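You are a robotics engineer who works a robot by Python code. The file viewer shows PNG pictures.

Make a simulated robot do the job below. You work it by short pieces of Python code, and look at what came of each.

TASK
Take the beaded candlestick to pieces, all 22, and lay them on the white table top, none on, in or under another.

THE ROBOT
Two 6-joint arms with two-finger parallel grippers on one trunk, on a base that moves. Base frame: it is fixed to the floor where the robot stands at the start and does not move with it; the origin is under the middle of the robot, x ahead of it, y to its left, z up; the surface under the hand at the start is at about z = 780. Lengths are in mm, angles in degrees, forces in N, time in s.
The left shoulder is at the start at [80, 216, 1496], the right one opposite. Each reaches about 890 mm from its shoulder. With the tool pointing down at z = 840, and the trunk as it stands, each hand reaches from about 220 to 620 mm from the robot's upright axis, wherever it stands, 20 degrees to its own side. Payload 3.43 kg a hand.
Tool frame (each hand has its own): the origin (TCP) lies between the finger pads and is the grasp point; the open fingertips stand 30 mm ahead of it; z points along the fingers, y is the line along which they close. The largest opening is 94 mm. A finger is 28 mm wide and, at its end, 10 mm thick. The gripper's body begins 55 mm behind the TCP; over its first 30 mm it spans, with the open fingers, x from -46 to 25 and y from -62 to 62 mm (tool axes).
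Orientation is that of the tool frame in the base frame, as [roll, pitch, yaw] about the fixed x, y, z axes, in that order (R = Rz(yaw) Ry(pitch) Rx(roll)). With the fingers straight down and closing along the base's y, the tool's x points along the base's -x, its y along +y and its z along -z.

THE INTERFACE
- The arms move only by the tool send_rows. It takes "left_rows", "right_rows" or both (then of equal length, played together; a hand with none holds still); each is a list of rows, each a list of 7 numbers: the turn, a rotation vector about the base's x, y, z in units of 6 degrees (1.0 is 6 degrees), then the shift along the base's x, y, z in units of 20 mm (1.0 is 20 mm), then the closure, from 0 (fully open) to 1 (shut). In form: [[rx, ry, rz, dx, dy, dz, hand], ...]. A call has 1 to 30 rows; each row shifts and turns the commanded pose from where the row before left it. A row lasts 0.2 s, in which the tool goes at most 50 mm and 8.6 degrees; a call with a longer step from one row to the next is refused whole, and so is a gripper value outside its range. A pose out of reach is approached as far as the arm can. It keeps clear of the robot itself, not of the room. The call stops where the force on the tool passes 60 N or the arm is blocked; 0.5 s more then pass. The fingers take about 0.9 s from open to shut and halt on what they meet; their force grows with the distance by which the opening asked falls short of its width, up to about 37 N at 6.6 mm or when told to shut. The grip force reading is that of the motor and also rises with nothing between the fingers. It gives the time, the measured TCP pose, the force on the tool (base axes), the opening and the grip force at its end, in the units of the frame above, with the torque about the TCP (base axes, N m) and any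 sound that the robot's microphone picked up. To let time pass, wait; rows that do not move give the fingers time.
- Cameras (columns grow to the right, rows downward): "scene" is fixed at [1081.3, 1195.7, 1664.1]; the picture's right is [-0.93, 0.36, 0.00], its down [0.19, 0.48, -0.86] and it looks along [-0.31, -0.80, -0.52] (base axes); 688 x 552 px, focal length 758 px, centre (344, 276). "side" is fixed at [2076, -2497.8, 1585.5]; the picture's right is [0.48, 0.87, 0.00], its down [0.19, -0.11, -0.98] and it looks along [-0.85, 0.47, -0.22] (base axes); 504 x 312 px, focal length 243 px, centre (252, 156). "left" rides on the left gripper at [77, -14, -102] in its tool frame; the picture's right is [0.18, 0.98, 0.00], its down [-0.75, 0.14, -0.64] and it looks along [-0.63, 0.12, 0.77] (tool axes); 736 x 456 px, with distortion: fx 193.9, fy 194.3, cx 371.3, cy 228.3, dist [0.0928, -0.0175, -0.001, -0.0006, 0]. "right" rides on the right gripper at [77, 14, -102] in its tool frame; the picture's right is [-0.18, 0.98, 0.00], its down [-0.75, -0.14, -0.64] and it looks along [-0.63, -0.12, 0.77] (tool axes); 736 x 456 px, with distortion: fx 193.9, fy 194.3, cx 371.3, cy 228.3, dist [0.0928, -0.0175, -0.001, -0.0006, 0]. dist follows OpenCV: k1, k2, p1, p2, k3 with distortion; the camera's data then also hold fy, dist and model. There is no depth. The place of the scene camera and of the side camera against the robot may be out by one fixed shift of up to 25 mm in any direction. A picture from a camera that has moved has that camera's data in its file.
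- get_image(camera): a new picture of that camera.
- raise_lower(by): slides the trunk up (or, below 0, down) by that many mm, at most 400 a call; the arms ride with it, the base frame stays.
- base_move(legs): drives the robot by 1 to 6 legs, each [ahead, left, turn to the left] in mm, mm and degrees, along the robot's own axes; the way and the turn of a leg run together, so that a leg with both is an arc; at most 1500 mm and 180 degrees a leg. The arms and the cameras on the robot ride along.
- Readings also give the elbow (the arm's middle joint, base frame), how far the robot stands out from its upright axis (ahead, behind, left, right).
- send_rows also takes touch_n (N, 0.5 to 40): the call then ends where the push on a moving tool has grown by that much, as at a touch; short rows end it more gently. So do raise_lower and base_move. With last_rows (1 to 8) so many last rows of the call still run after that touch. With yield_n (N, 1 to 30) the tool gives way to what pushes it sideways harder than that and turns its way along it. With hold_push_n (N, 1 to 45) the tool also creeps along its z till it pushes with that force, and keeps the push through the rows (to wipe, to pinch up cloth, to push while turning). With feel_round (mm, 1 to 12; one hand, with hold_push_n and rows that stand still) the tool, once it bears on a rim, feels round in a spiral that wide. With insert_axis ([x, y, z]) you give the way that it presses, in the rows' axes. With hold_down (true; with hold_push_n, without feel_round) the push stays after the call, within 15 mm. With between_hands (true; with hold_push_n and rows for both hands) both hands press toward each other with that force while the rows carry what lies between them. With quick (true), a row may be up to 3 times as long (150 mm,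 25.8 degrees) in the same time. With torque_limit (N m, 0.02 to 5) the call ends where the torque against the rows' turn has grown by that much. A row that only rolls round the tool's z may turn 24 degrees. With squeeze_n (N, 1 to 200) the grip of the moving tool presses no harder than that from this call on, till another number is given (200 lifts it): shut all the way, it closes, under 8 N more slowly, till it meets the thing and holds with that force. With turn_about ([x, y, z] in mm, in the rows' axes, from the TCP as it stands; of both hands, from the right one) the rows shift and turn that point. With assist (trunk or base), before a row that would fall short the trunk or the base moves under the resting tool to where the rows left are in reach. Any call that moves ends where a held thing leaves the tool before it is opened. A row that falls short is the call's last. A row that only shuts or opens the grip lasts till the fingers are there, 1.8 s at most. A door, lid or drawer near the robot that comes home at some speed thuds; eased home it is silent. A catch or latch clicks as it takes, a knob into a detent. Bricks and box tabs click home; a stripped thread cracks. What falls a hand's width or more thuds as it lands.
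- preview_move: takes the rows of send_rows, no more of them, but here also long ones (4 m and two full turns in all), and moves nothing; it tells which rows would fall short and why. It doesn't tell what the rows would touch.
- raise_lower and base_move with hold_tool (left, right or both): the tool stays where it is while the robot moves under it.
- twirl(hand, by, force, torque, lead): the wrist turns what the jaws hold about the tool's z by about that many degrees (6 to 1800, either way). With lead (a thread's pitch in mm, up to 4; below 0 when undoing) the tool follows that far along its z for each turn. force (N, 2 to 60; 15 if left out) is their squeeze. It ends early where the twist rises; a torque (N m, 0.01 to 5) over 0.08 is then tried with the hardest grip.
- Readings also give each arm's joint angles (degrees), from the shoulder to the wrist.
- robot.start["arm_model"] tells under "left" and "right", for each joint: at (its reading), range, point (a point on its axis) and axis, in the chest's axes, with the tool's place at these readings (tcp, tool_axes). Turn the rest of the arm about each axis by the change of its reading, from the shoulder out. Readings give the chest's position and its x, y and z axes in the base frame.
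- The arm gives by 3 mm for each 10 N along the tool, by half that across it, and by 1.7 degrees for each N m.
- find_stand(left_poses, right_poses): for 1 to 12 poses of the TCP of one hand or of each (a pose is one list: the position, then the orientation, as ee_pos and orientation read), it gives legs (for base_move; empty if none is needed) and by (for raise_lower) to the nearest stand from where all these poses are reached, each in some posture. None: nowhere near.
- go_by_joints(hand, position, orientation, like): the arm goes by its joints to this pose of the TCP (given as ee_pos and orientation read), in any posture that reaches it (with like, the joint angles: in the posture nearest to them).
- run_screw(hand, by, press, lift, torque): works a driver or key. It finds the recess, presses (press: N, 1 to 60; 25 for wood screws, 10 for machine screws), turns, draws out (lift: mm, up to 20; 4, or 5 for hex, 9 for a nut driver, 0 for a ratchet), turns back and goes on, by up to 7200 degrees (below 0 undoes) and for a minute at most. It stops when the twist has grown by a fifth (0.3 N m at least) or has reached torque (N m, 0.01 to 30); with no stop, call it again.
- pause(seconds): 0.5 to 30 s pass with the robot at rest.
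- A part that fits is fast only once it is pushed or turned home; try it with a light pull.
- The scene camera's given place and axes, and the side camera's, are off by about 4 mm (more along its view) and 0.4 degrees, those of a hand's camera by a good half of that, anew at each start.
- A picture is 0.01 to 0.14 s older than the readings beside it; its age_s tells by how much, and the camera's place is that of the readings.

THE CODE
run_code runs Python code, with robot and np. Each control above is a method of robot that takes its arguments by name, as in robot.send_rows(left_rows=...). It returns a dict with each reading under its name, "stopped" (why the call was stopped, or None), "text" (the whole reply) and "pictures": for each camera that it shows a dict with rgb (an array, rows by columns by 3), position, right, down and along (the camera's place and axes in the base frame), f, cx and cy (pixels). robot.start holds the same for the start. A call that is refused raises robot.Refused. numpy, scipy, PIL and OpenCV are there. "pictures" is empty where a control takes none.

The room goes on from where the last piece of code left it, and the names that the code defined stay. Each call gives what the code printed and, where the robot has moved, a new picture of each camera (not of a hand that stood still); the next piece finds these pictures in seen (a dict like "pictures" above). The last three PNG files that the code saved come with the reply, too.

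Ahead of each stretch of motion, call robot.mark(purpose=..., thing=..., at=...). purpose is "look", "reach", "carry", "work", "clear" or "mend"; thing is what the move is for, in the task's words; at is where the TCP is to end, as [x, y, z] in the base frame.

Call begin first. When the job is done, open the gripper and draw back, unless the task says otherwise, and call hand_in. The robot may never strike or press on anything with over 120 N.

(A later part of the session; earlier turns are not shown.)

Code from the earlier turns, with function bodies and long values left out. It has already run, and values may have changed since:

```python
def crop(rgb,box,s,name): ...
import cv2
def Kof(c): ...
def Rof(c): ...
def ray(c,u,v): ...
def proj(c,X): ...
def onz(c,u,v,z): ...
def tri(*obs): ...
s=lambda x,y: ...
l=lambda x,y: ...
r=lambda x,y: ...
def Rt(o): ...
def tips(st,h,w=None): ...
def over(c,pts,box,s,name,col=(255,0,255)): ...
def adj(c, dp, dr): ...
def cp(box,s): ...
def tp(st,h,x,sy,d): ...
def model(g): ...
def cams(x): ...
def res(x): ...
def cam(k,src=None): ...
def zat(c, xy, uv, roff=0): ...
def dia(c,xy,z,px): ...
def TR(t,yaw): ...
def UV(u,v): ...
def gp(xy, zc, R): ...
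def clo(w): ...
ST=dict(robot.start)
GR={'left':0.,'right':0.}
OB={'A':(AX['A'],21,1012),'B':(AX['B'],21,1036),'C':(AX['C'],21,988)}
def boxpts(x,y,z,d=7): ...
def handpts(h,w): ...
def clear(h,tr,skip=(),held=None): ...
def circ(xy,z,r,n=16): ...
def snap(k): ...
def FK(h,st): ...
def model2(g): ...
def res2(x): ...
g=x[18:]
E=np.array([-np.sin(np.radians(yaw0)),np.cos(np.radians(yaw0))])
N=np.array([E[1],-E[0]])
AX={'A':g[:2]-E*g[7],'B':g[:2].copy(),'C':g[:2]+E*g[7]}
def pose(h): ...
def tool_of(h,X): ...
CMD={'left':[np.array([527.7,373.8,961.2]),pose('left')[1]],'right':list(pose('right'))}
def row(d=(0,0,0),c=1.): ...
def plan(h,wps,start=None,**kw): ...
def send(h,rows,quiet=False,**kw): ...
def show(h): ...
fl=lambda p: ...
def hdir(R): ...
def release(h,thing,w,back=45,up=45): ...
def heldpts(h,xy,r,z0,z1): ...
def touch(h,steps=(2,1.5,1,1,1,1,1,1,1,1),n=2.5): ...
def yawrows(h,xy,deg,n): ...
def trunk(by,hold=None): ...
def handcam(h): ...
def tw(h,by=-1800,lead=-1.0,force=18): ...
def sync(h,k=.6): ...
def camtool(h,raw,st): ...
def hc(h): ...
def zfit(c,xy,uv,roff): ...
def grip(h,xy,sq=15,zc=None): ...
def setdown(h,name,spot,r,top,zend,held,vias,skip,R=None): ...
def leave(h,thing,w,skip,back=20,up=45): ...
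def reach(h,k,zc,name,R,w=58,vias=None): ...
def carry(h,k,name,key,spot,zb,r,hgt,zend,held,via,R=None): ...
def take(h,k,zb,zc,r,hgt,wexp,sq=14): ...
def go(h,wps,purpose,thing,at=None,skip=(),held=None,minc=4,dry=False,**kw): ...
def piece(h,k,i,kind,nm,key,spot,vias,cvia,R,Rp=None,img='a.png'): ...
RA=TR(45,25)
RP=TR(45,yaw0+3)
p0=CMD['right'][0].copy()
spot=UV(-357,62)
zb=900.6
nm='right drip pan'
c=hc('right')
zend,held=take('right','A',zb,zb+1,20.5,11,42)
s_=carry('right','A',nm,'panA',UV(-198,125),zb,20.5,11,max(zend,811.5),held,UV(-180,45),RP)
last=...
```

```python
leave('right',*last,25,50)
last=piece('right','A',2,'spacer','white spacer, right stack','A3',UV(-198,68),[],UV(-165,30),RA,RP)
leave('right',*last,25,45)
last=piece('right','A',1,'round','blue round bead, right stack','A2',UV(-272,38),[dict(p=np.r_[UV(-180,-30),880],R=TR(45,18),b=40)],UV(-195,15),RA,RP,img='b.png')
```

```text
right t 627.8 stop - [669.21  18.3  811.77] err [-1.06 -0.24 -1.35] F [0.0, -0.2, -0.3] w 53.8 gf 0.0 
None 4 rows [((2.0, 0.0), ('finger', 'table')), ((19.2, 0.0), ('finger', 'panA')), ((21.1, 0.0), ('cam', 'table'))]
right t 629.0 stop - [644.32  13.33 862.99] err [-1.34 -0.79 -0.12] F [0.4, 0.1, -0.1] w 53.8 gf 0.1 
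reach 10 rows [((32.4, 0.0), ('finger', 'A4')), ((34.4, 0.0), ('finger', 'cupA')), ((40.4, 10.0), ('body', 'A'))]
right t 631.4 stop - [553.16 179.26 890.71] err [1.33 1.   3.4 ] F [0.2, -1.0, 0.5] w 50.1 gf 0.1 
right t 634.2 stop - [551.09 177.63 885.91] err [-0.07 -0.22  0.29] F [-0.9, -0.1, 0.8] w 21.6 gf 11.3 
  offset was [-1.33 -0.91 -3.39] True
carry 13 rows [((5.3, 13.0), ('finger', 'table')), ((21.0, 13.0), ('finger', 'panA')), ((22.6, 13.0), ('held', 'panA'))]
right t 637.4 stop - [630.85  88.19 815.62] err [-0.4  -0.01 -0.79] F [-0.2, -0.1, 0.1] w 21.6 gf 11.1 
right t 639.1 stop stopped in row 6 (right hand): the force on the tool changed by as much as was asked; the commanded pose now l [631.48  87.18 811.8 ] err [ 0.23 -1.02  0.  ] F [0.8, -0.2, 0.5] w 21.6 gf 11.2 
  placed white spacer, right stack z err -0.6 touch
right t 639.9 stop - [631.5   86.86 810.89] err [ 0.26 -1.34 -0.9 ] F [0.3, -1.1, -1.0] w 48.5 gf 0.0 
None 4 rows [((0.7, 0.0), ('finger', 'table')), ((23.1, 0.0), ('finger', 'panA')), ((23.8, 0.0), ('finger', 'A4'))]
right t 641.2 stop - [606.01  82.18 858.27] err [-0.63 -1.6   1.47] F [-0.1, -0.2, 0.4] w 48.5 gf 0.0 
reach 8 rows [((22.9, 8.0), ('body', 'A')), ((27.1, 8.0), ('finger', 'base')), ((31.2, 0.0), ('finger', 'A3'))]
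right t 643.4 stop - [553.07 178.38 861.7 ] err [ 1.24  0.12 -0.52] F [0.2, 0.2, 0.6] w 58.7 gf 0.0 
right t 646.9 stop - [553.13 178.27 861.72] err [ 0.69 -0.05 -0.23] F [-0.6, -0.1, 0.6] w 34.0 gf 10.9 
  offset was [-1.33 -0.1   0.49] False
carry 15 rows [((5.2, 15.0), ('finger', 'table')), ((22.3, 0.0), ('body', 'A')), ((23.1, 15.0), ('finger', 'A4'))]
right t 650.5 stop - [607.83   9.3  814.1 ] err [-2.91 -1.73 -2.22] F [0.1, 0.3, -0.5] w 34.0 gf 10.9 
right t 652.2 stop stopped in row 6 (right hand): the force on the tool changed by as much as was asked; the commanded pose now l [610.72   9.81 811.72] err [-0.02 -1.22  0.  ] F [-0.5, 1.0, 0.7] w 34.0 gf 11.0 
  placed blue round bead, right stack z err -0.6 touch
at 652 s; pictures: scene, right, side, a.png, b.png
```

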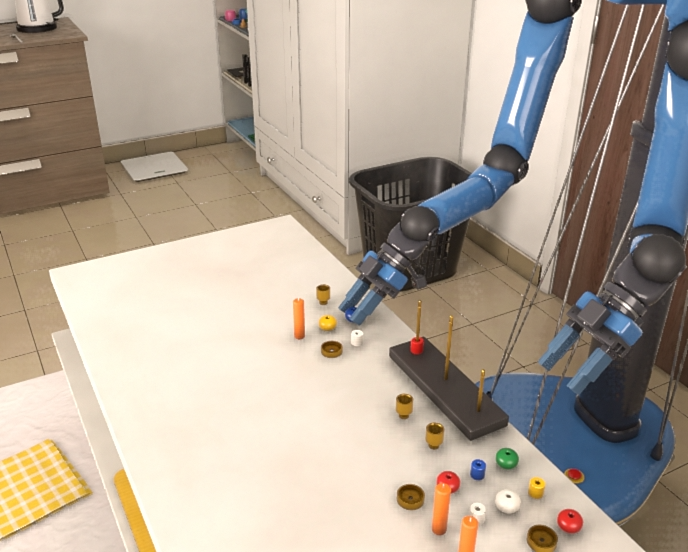

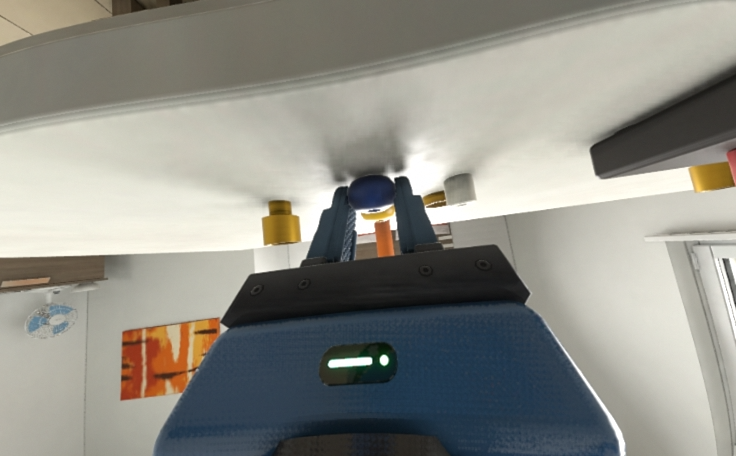

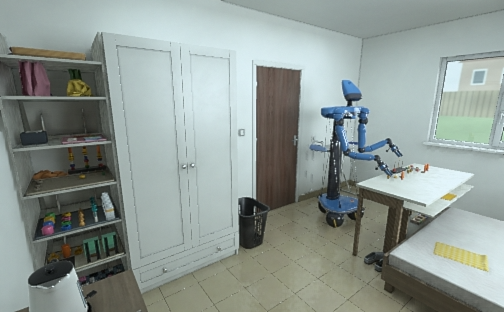

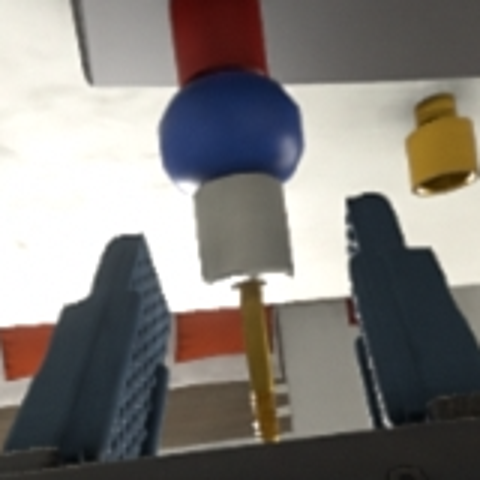

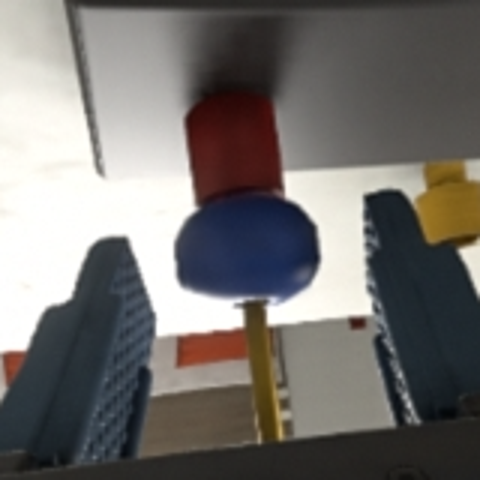

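```python
leave('right',*last,25,45)
last=piece('right','A',0,'spacer','red spacer, right stack','A1',UV(-198,14),[dict(p=np.r_[UV(-195,-35),868],R=TR(45,18),b=40)],UV(-165,8),RA,RP)
p,R=CMD['right'];end=p-hdir(R)*95+[0,0,140]
robot.mark(purpose='clear',thing=last[0],at=fl(end))
send('right',[row(c=clo(48))])
rows,tr=plan('right',[dict(p=p-hdir(R)*25+[0,0,50],v=150,b=20),dict(p=end,c=0.)]);print(clear('right',tr,['A1']))
lrows=[row(c=GR['left']*(1-(i+1)/len(rows))) for i in range(len(rows))]
r_=robot.send_rows(right_rows=rows,left_rows=lrows);ST.clear();ST.update(r_);print(r_['stopped'],r_['left_gripper_width'],r_['right_gripper_width'],r_['right_ee_pos'],r_['left_ee_pos'])
over(snap('scene'),[],(270,265,620,552),4,'a.png')
over(snap('left'),[],(40,0,540,240),3,'b.png')
over(snap('right'),[],(230,0,736,240),3,'c.png')
```

```text
right t 652.9 stop - [610.63   9.9  811.01] err [-0.1  -1.14 -0.71] F [1.1, 0.5, 0.0] w 53.9 gf 0.1 
None 4 rows [((0.6, 0.0), ('finger', 'table')), ((25.4, 0.0), ('finger', 'A3')), ((27.4, 0.0), ('finger', 'A4'))]
right t 654.1 stop - [584.92   6.45 855.84] err [-1.21 -0.16 -0.88] F [-0.1, 0.1, 0.4] w 53.9 gf 0.1 
reach 9 rows [((4.0, 9.0), ('finger', 'base')), ((14.5, 9.0), ('body', 'A')), ((26.0, 1.0), ('finger', 'A2'))]
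right t 656.5 stop - [553.89 177.38 839.63] err [ 2.07 -0.89  0.51] F [-0.7, 0.3, -0.1] w 49.7 gf 0.1 
right t 659.4 stop - [550.69 179.31 839.79] err [-0.13  0.61  0.93] F [-0.4, -0.4, 0.8] w 21.5 gf 11.2 
  offset was [-2.04  0.88 -0.51] True
carry 15 rows [((-0.9, 0.0), ('held', 'base')), ((3.8, 0.0), ('finger', 'base')), ((7.4, 15.0), ('finger', 'table'))]
right t 662.9 stop - [579.42  79.41 820.23] err [ 1.75 -2.04  1.74] F [-0.9, 0.6, -0.6] w 21.5 gf 10.9 
right t 665.0 stop stopped in row 8 (right hand): the force on the tool changed by as much as was asked; the commanded pose now l [577.04  80.51 812.49] err [-0.63 -0.93  0.  ] F [1.1, 0.1, 1.3] w 21.5 gf 11.3 
  placed red spacer, right stack z err -2.0 touch
right t 665.7 stop - [576.97  80.59 811.84] err [-0.7  -0.85 -0.65] F [0.3, -0.8, 1.2] w 48.5 gf 0.1 
[((1.4, 0.0), ('finger', 'table')), ((24.1, 0.0), ('finger', 'A2')), ((27.9, 0.0), ('finger', 'base')), ((28.0, 0.0), ('finger', 'A3'))]
None 94.0 94.2 [481.0, 64.2, 952.8] [440.5, 457.7, 941.0]
at 668 s; pictures: scene, right, left, side, a.png, b.png, c.png
```

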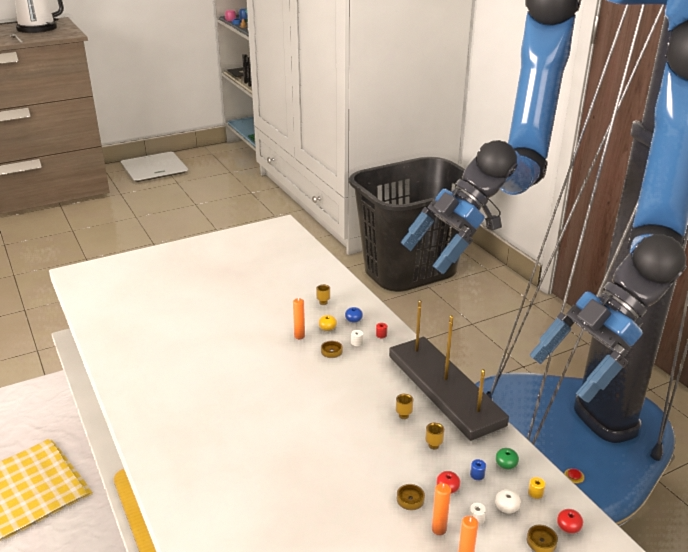

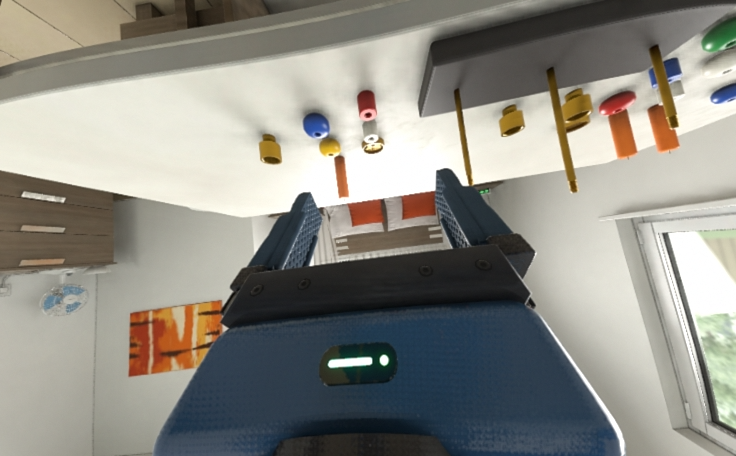

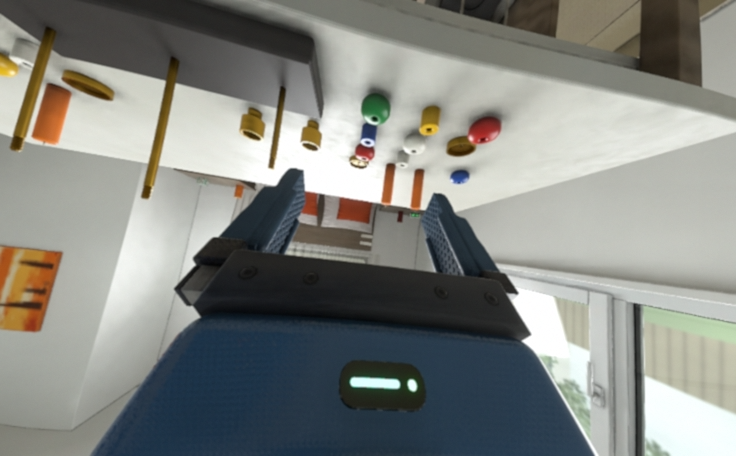

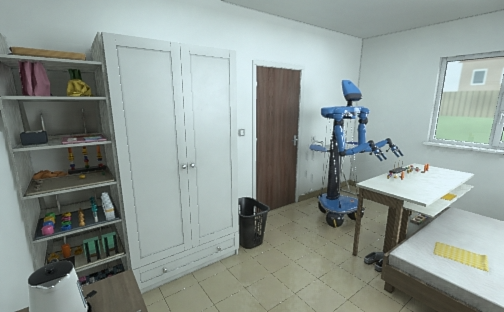

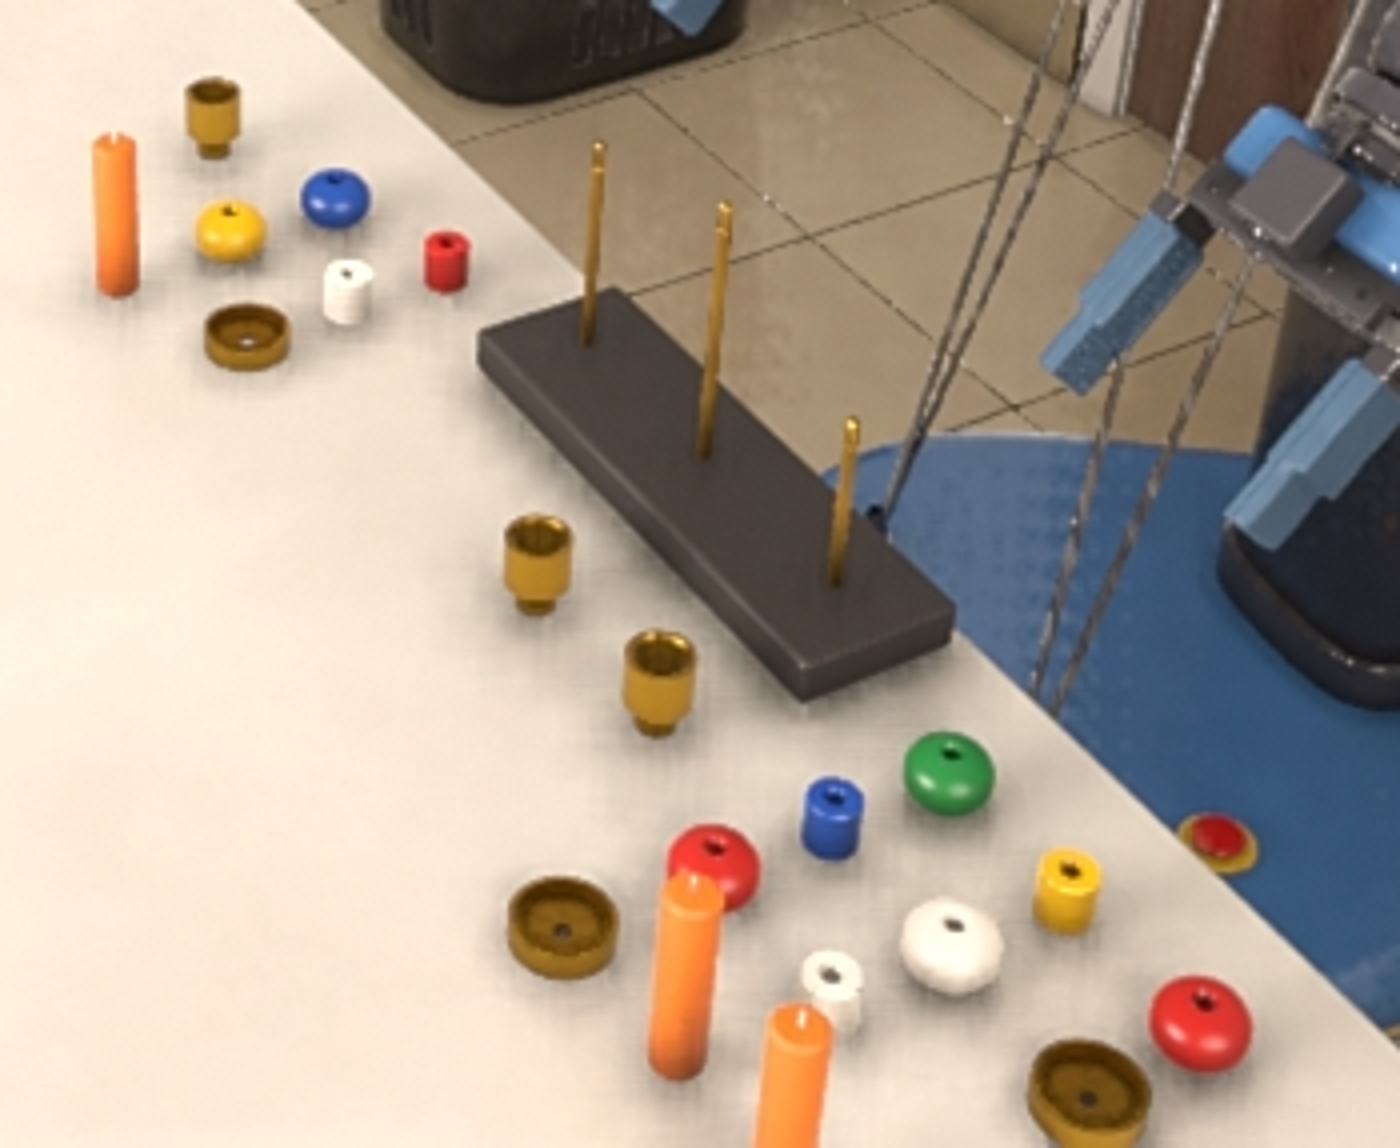

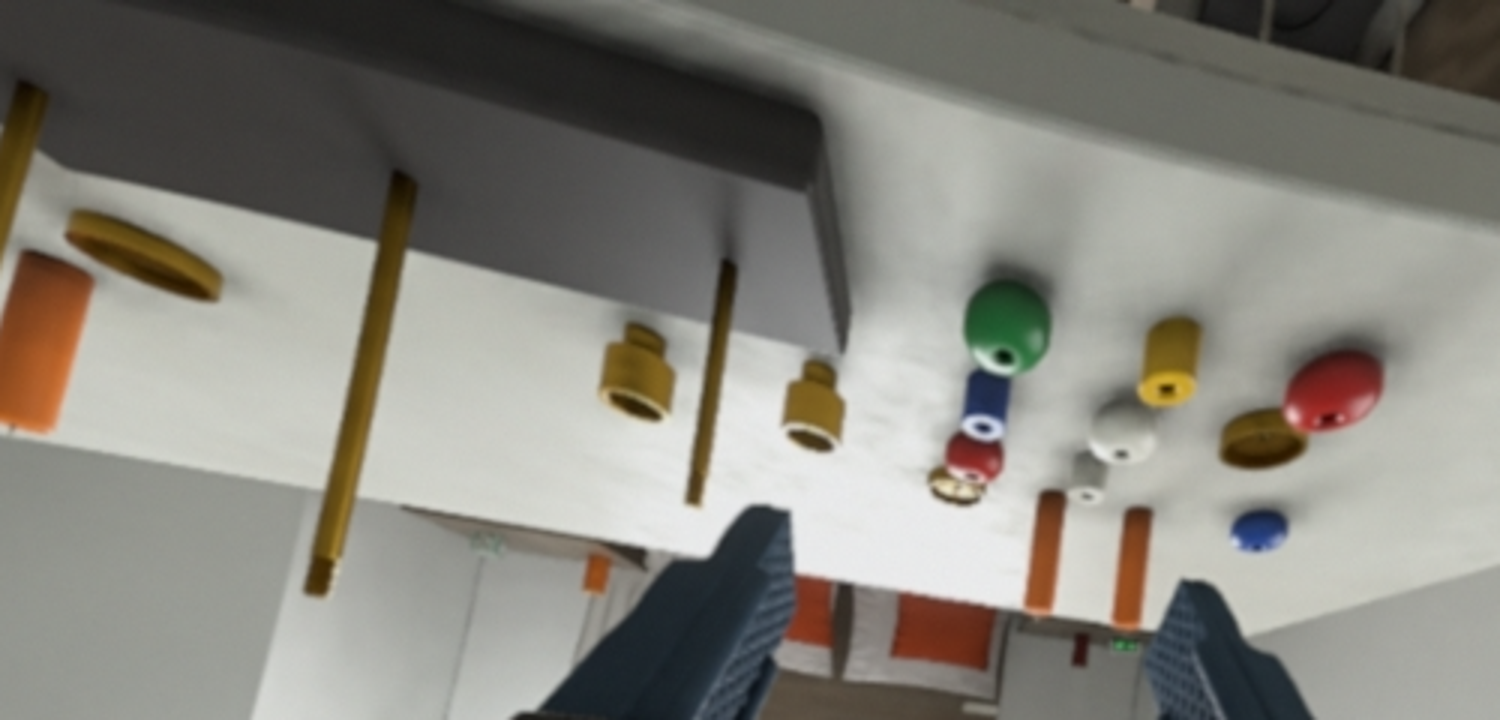

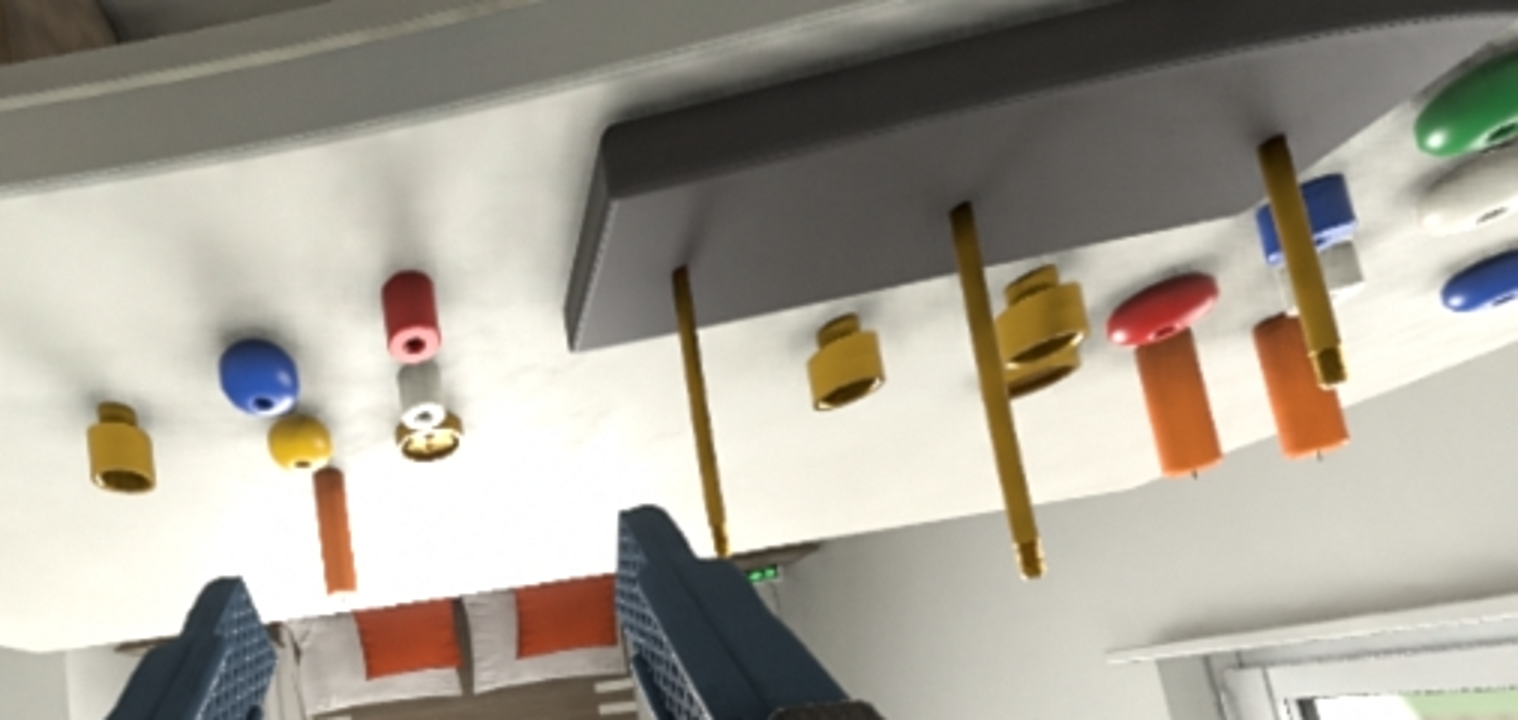

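```python
cl_,cr_,cs_=hc('left'),hc('right'),snap('scene')
X,e=tri((cl_,40+1259/3-.5,531/3-.5),(cr_,230+1490/3-.5,281/3-.5));print('tri',X,e)
Y=onz(cl_,40+1259/3-.5,531/3-.5,793);print('on table',Y,'uv',(Y[:2]-g[:2])@E,(Y[:2]-g[:2])@N,'was',OB['C3'][0],proj(cs_,Y),proj(cs_,np.r_[OB['C3'][0],793]))
names=[k for k in OB if k not in('A','B','C') and 'low' not in k];print(len(names),names)
pts=np.array([np.r_[OB[k][0],793 if 'pan' not in k else 787] for k in names])
over(cl_,pts,(330,70,530,220),7,'a.png');over(cs_,pts,(380,430,620,552),5,'b.png')
over(snap('side'),[],(375,150,455,200),14,'c.png')
```

```text
tri [651.59 681.03 794.59] [np.float64(0.6645105281188647), np.float64(0.6645105281190705)]
on table [653.35 682.51 793.  ] uv 388.28639141315 152.94713933379072 was [632.98 621.77] [[517.87 587.93]] [[506.75 547.5 ]]
21 ['candleC', 'candleB', 'cupB', 'cupC', 'panC', 'C3', 'C2', 'C1', 'panB', 'B5', 'B4', 'B3', 'B2', 'B1', 'candleA', 'cupA', 'panA', 'A4', 'A3', 'A2', 'A1']
Traceback (most recent call last):
  File "code58", line 8, in <module>
    over(snap('side'),[],(375,150,455,200),14,'c.png')
         ~~~~^^^^^^^^
  File "code8", line 7, in snap
    return cam(k,robot.get_image(camera=k)['pictures'])
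  File "code5", line 41, in cam
    def cam(k,src=None): return adj((src or seen)[k],*CAL[k])
                                                      ~~~^^^
KeyError: 'side'
at 668 s; pictures: a.png, b.png
```

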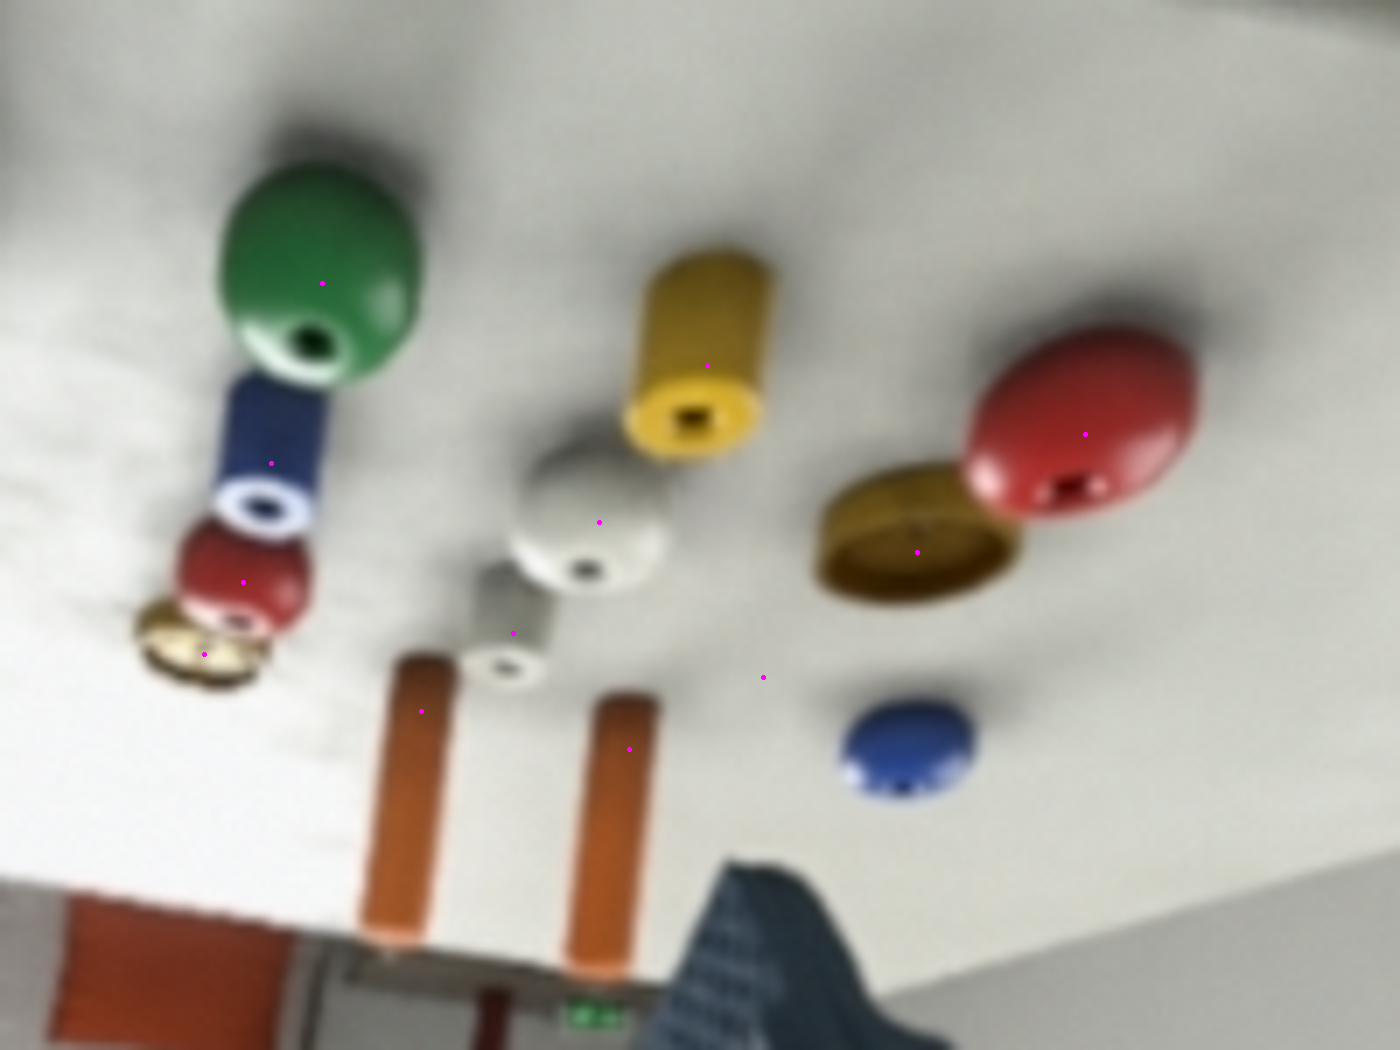

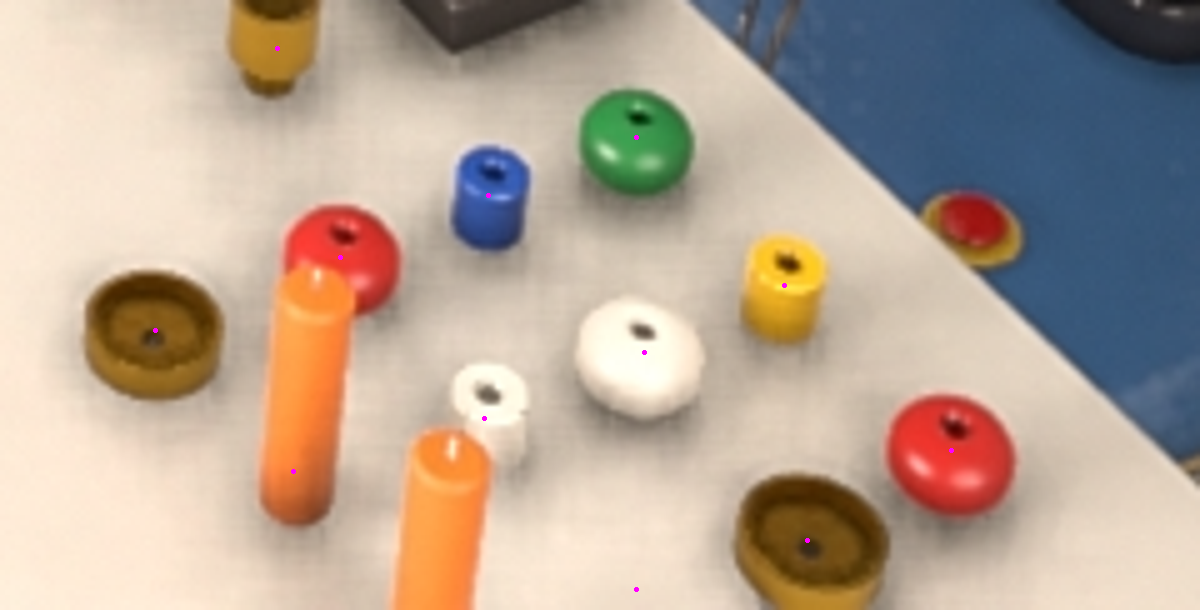

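```python
def bluec():
    im=robot.get_image(camera='left')['pictures']['left']['rgb'].astype(float)[160:195,440:480]
    m=(im[...,2]-im[...,0])>35;ys,xs=np.nonzero(m);return round(xs.mean()+440,2),round(ys.mean()+160,2),int(m.sum())
s0=robot.get_image(camera='scene')['pictures']['scene']['rgb'].astype(float)
print(bluec())
for i in range(2):
    robot.pause(seconds=2.5);print(bluec())
s1=robot.get_image(camera='scene')['pictures']['scene']['rgb'].astype(float)
d=cv2.GaussianBlur(abs(s1-s0*s1.mean()/s0.mean()).max(2),(0,0),1.5);print('max change on table',d[270:552,280:600].max())
OB['C3']=(Y[:2],18.3,805)
gaps=sorted((round(float(np.linalg.norm(OB[a][0]-OB[b][0])-OB[a][1]-OB[b][1]),1),a,b) for i,a in enumerate(names) for b in names[i+1:]);print(gaps[:4])
print('nearest to table edge',min(((OB[a][0]-g[:2])@N+47-OB[a][1]) for a in names))
```

```text
(np.float64(459.1), np.float64(177.4), 172)
(np.float64(459.03), np.float64(177.37), 172)
(np.float64(459.09), np.float64(177.42), 168)
max change on table 17.20559632463708
[(15.2, 'panB', 'B3'), (22.6, 'A4', 'A2'), (22.9, 'panC', 'C1'), (23.5, 'panA', 'A3')]
nearest to table edge 42.93479397792362
at 673 s; pictures: scene, side
```

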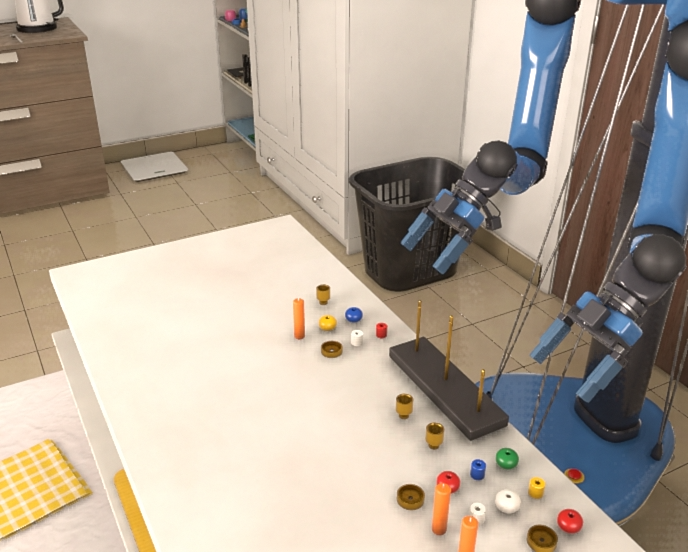

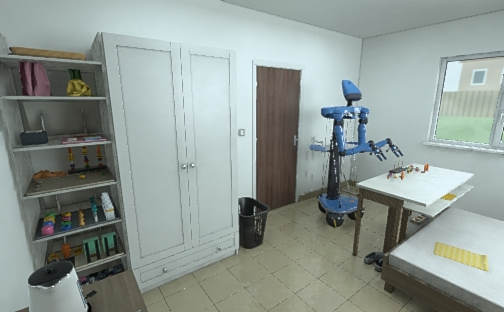

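Request:
hand_in()

```text
Handed in.
```

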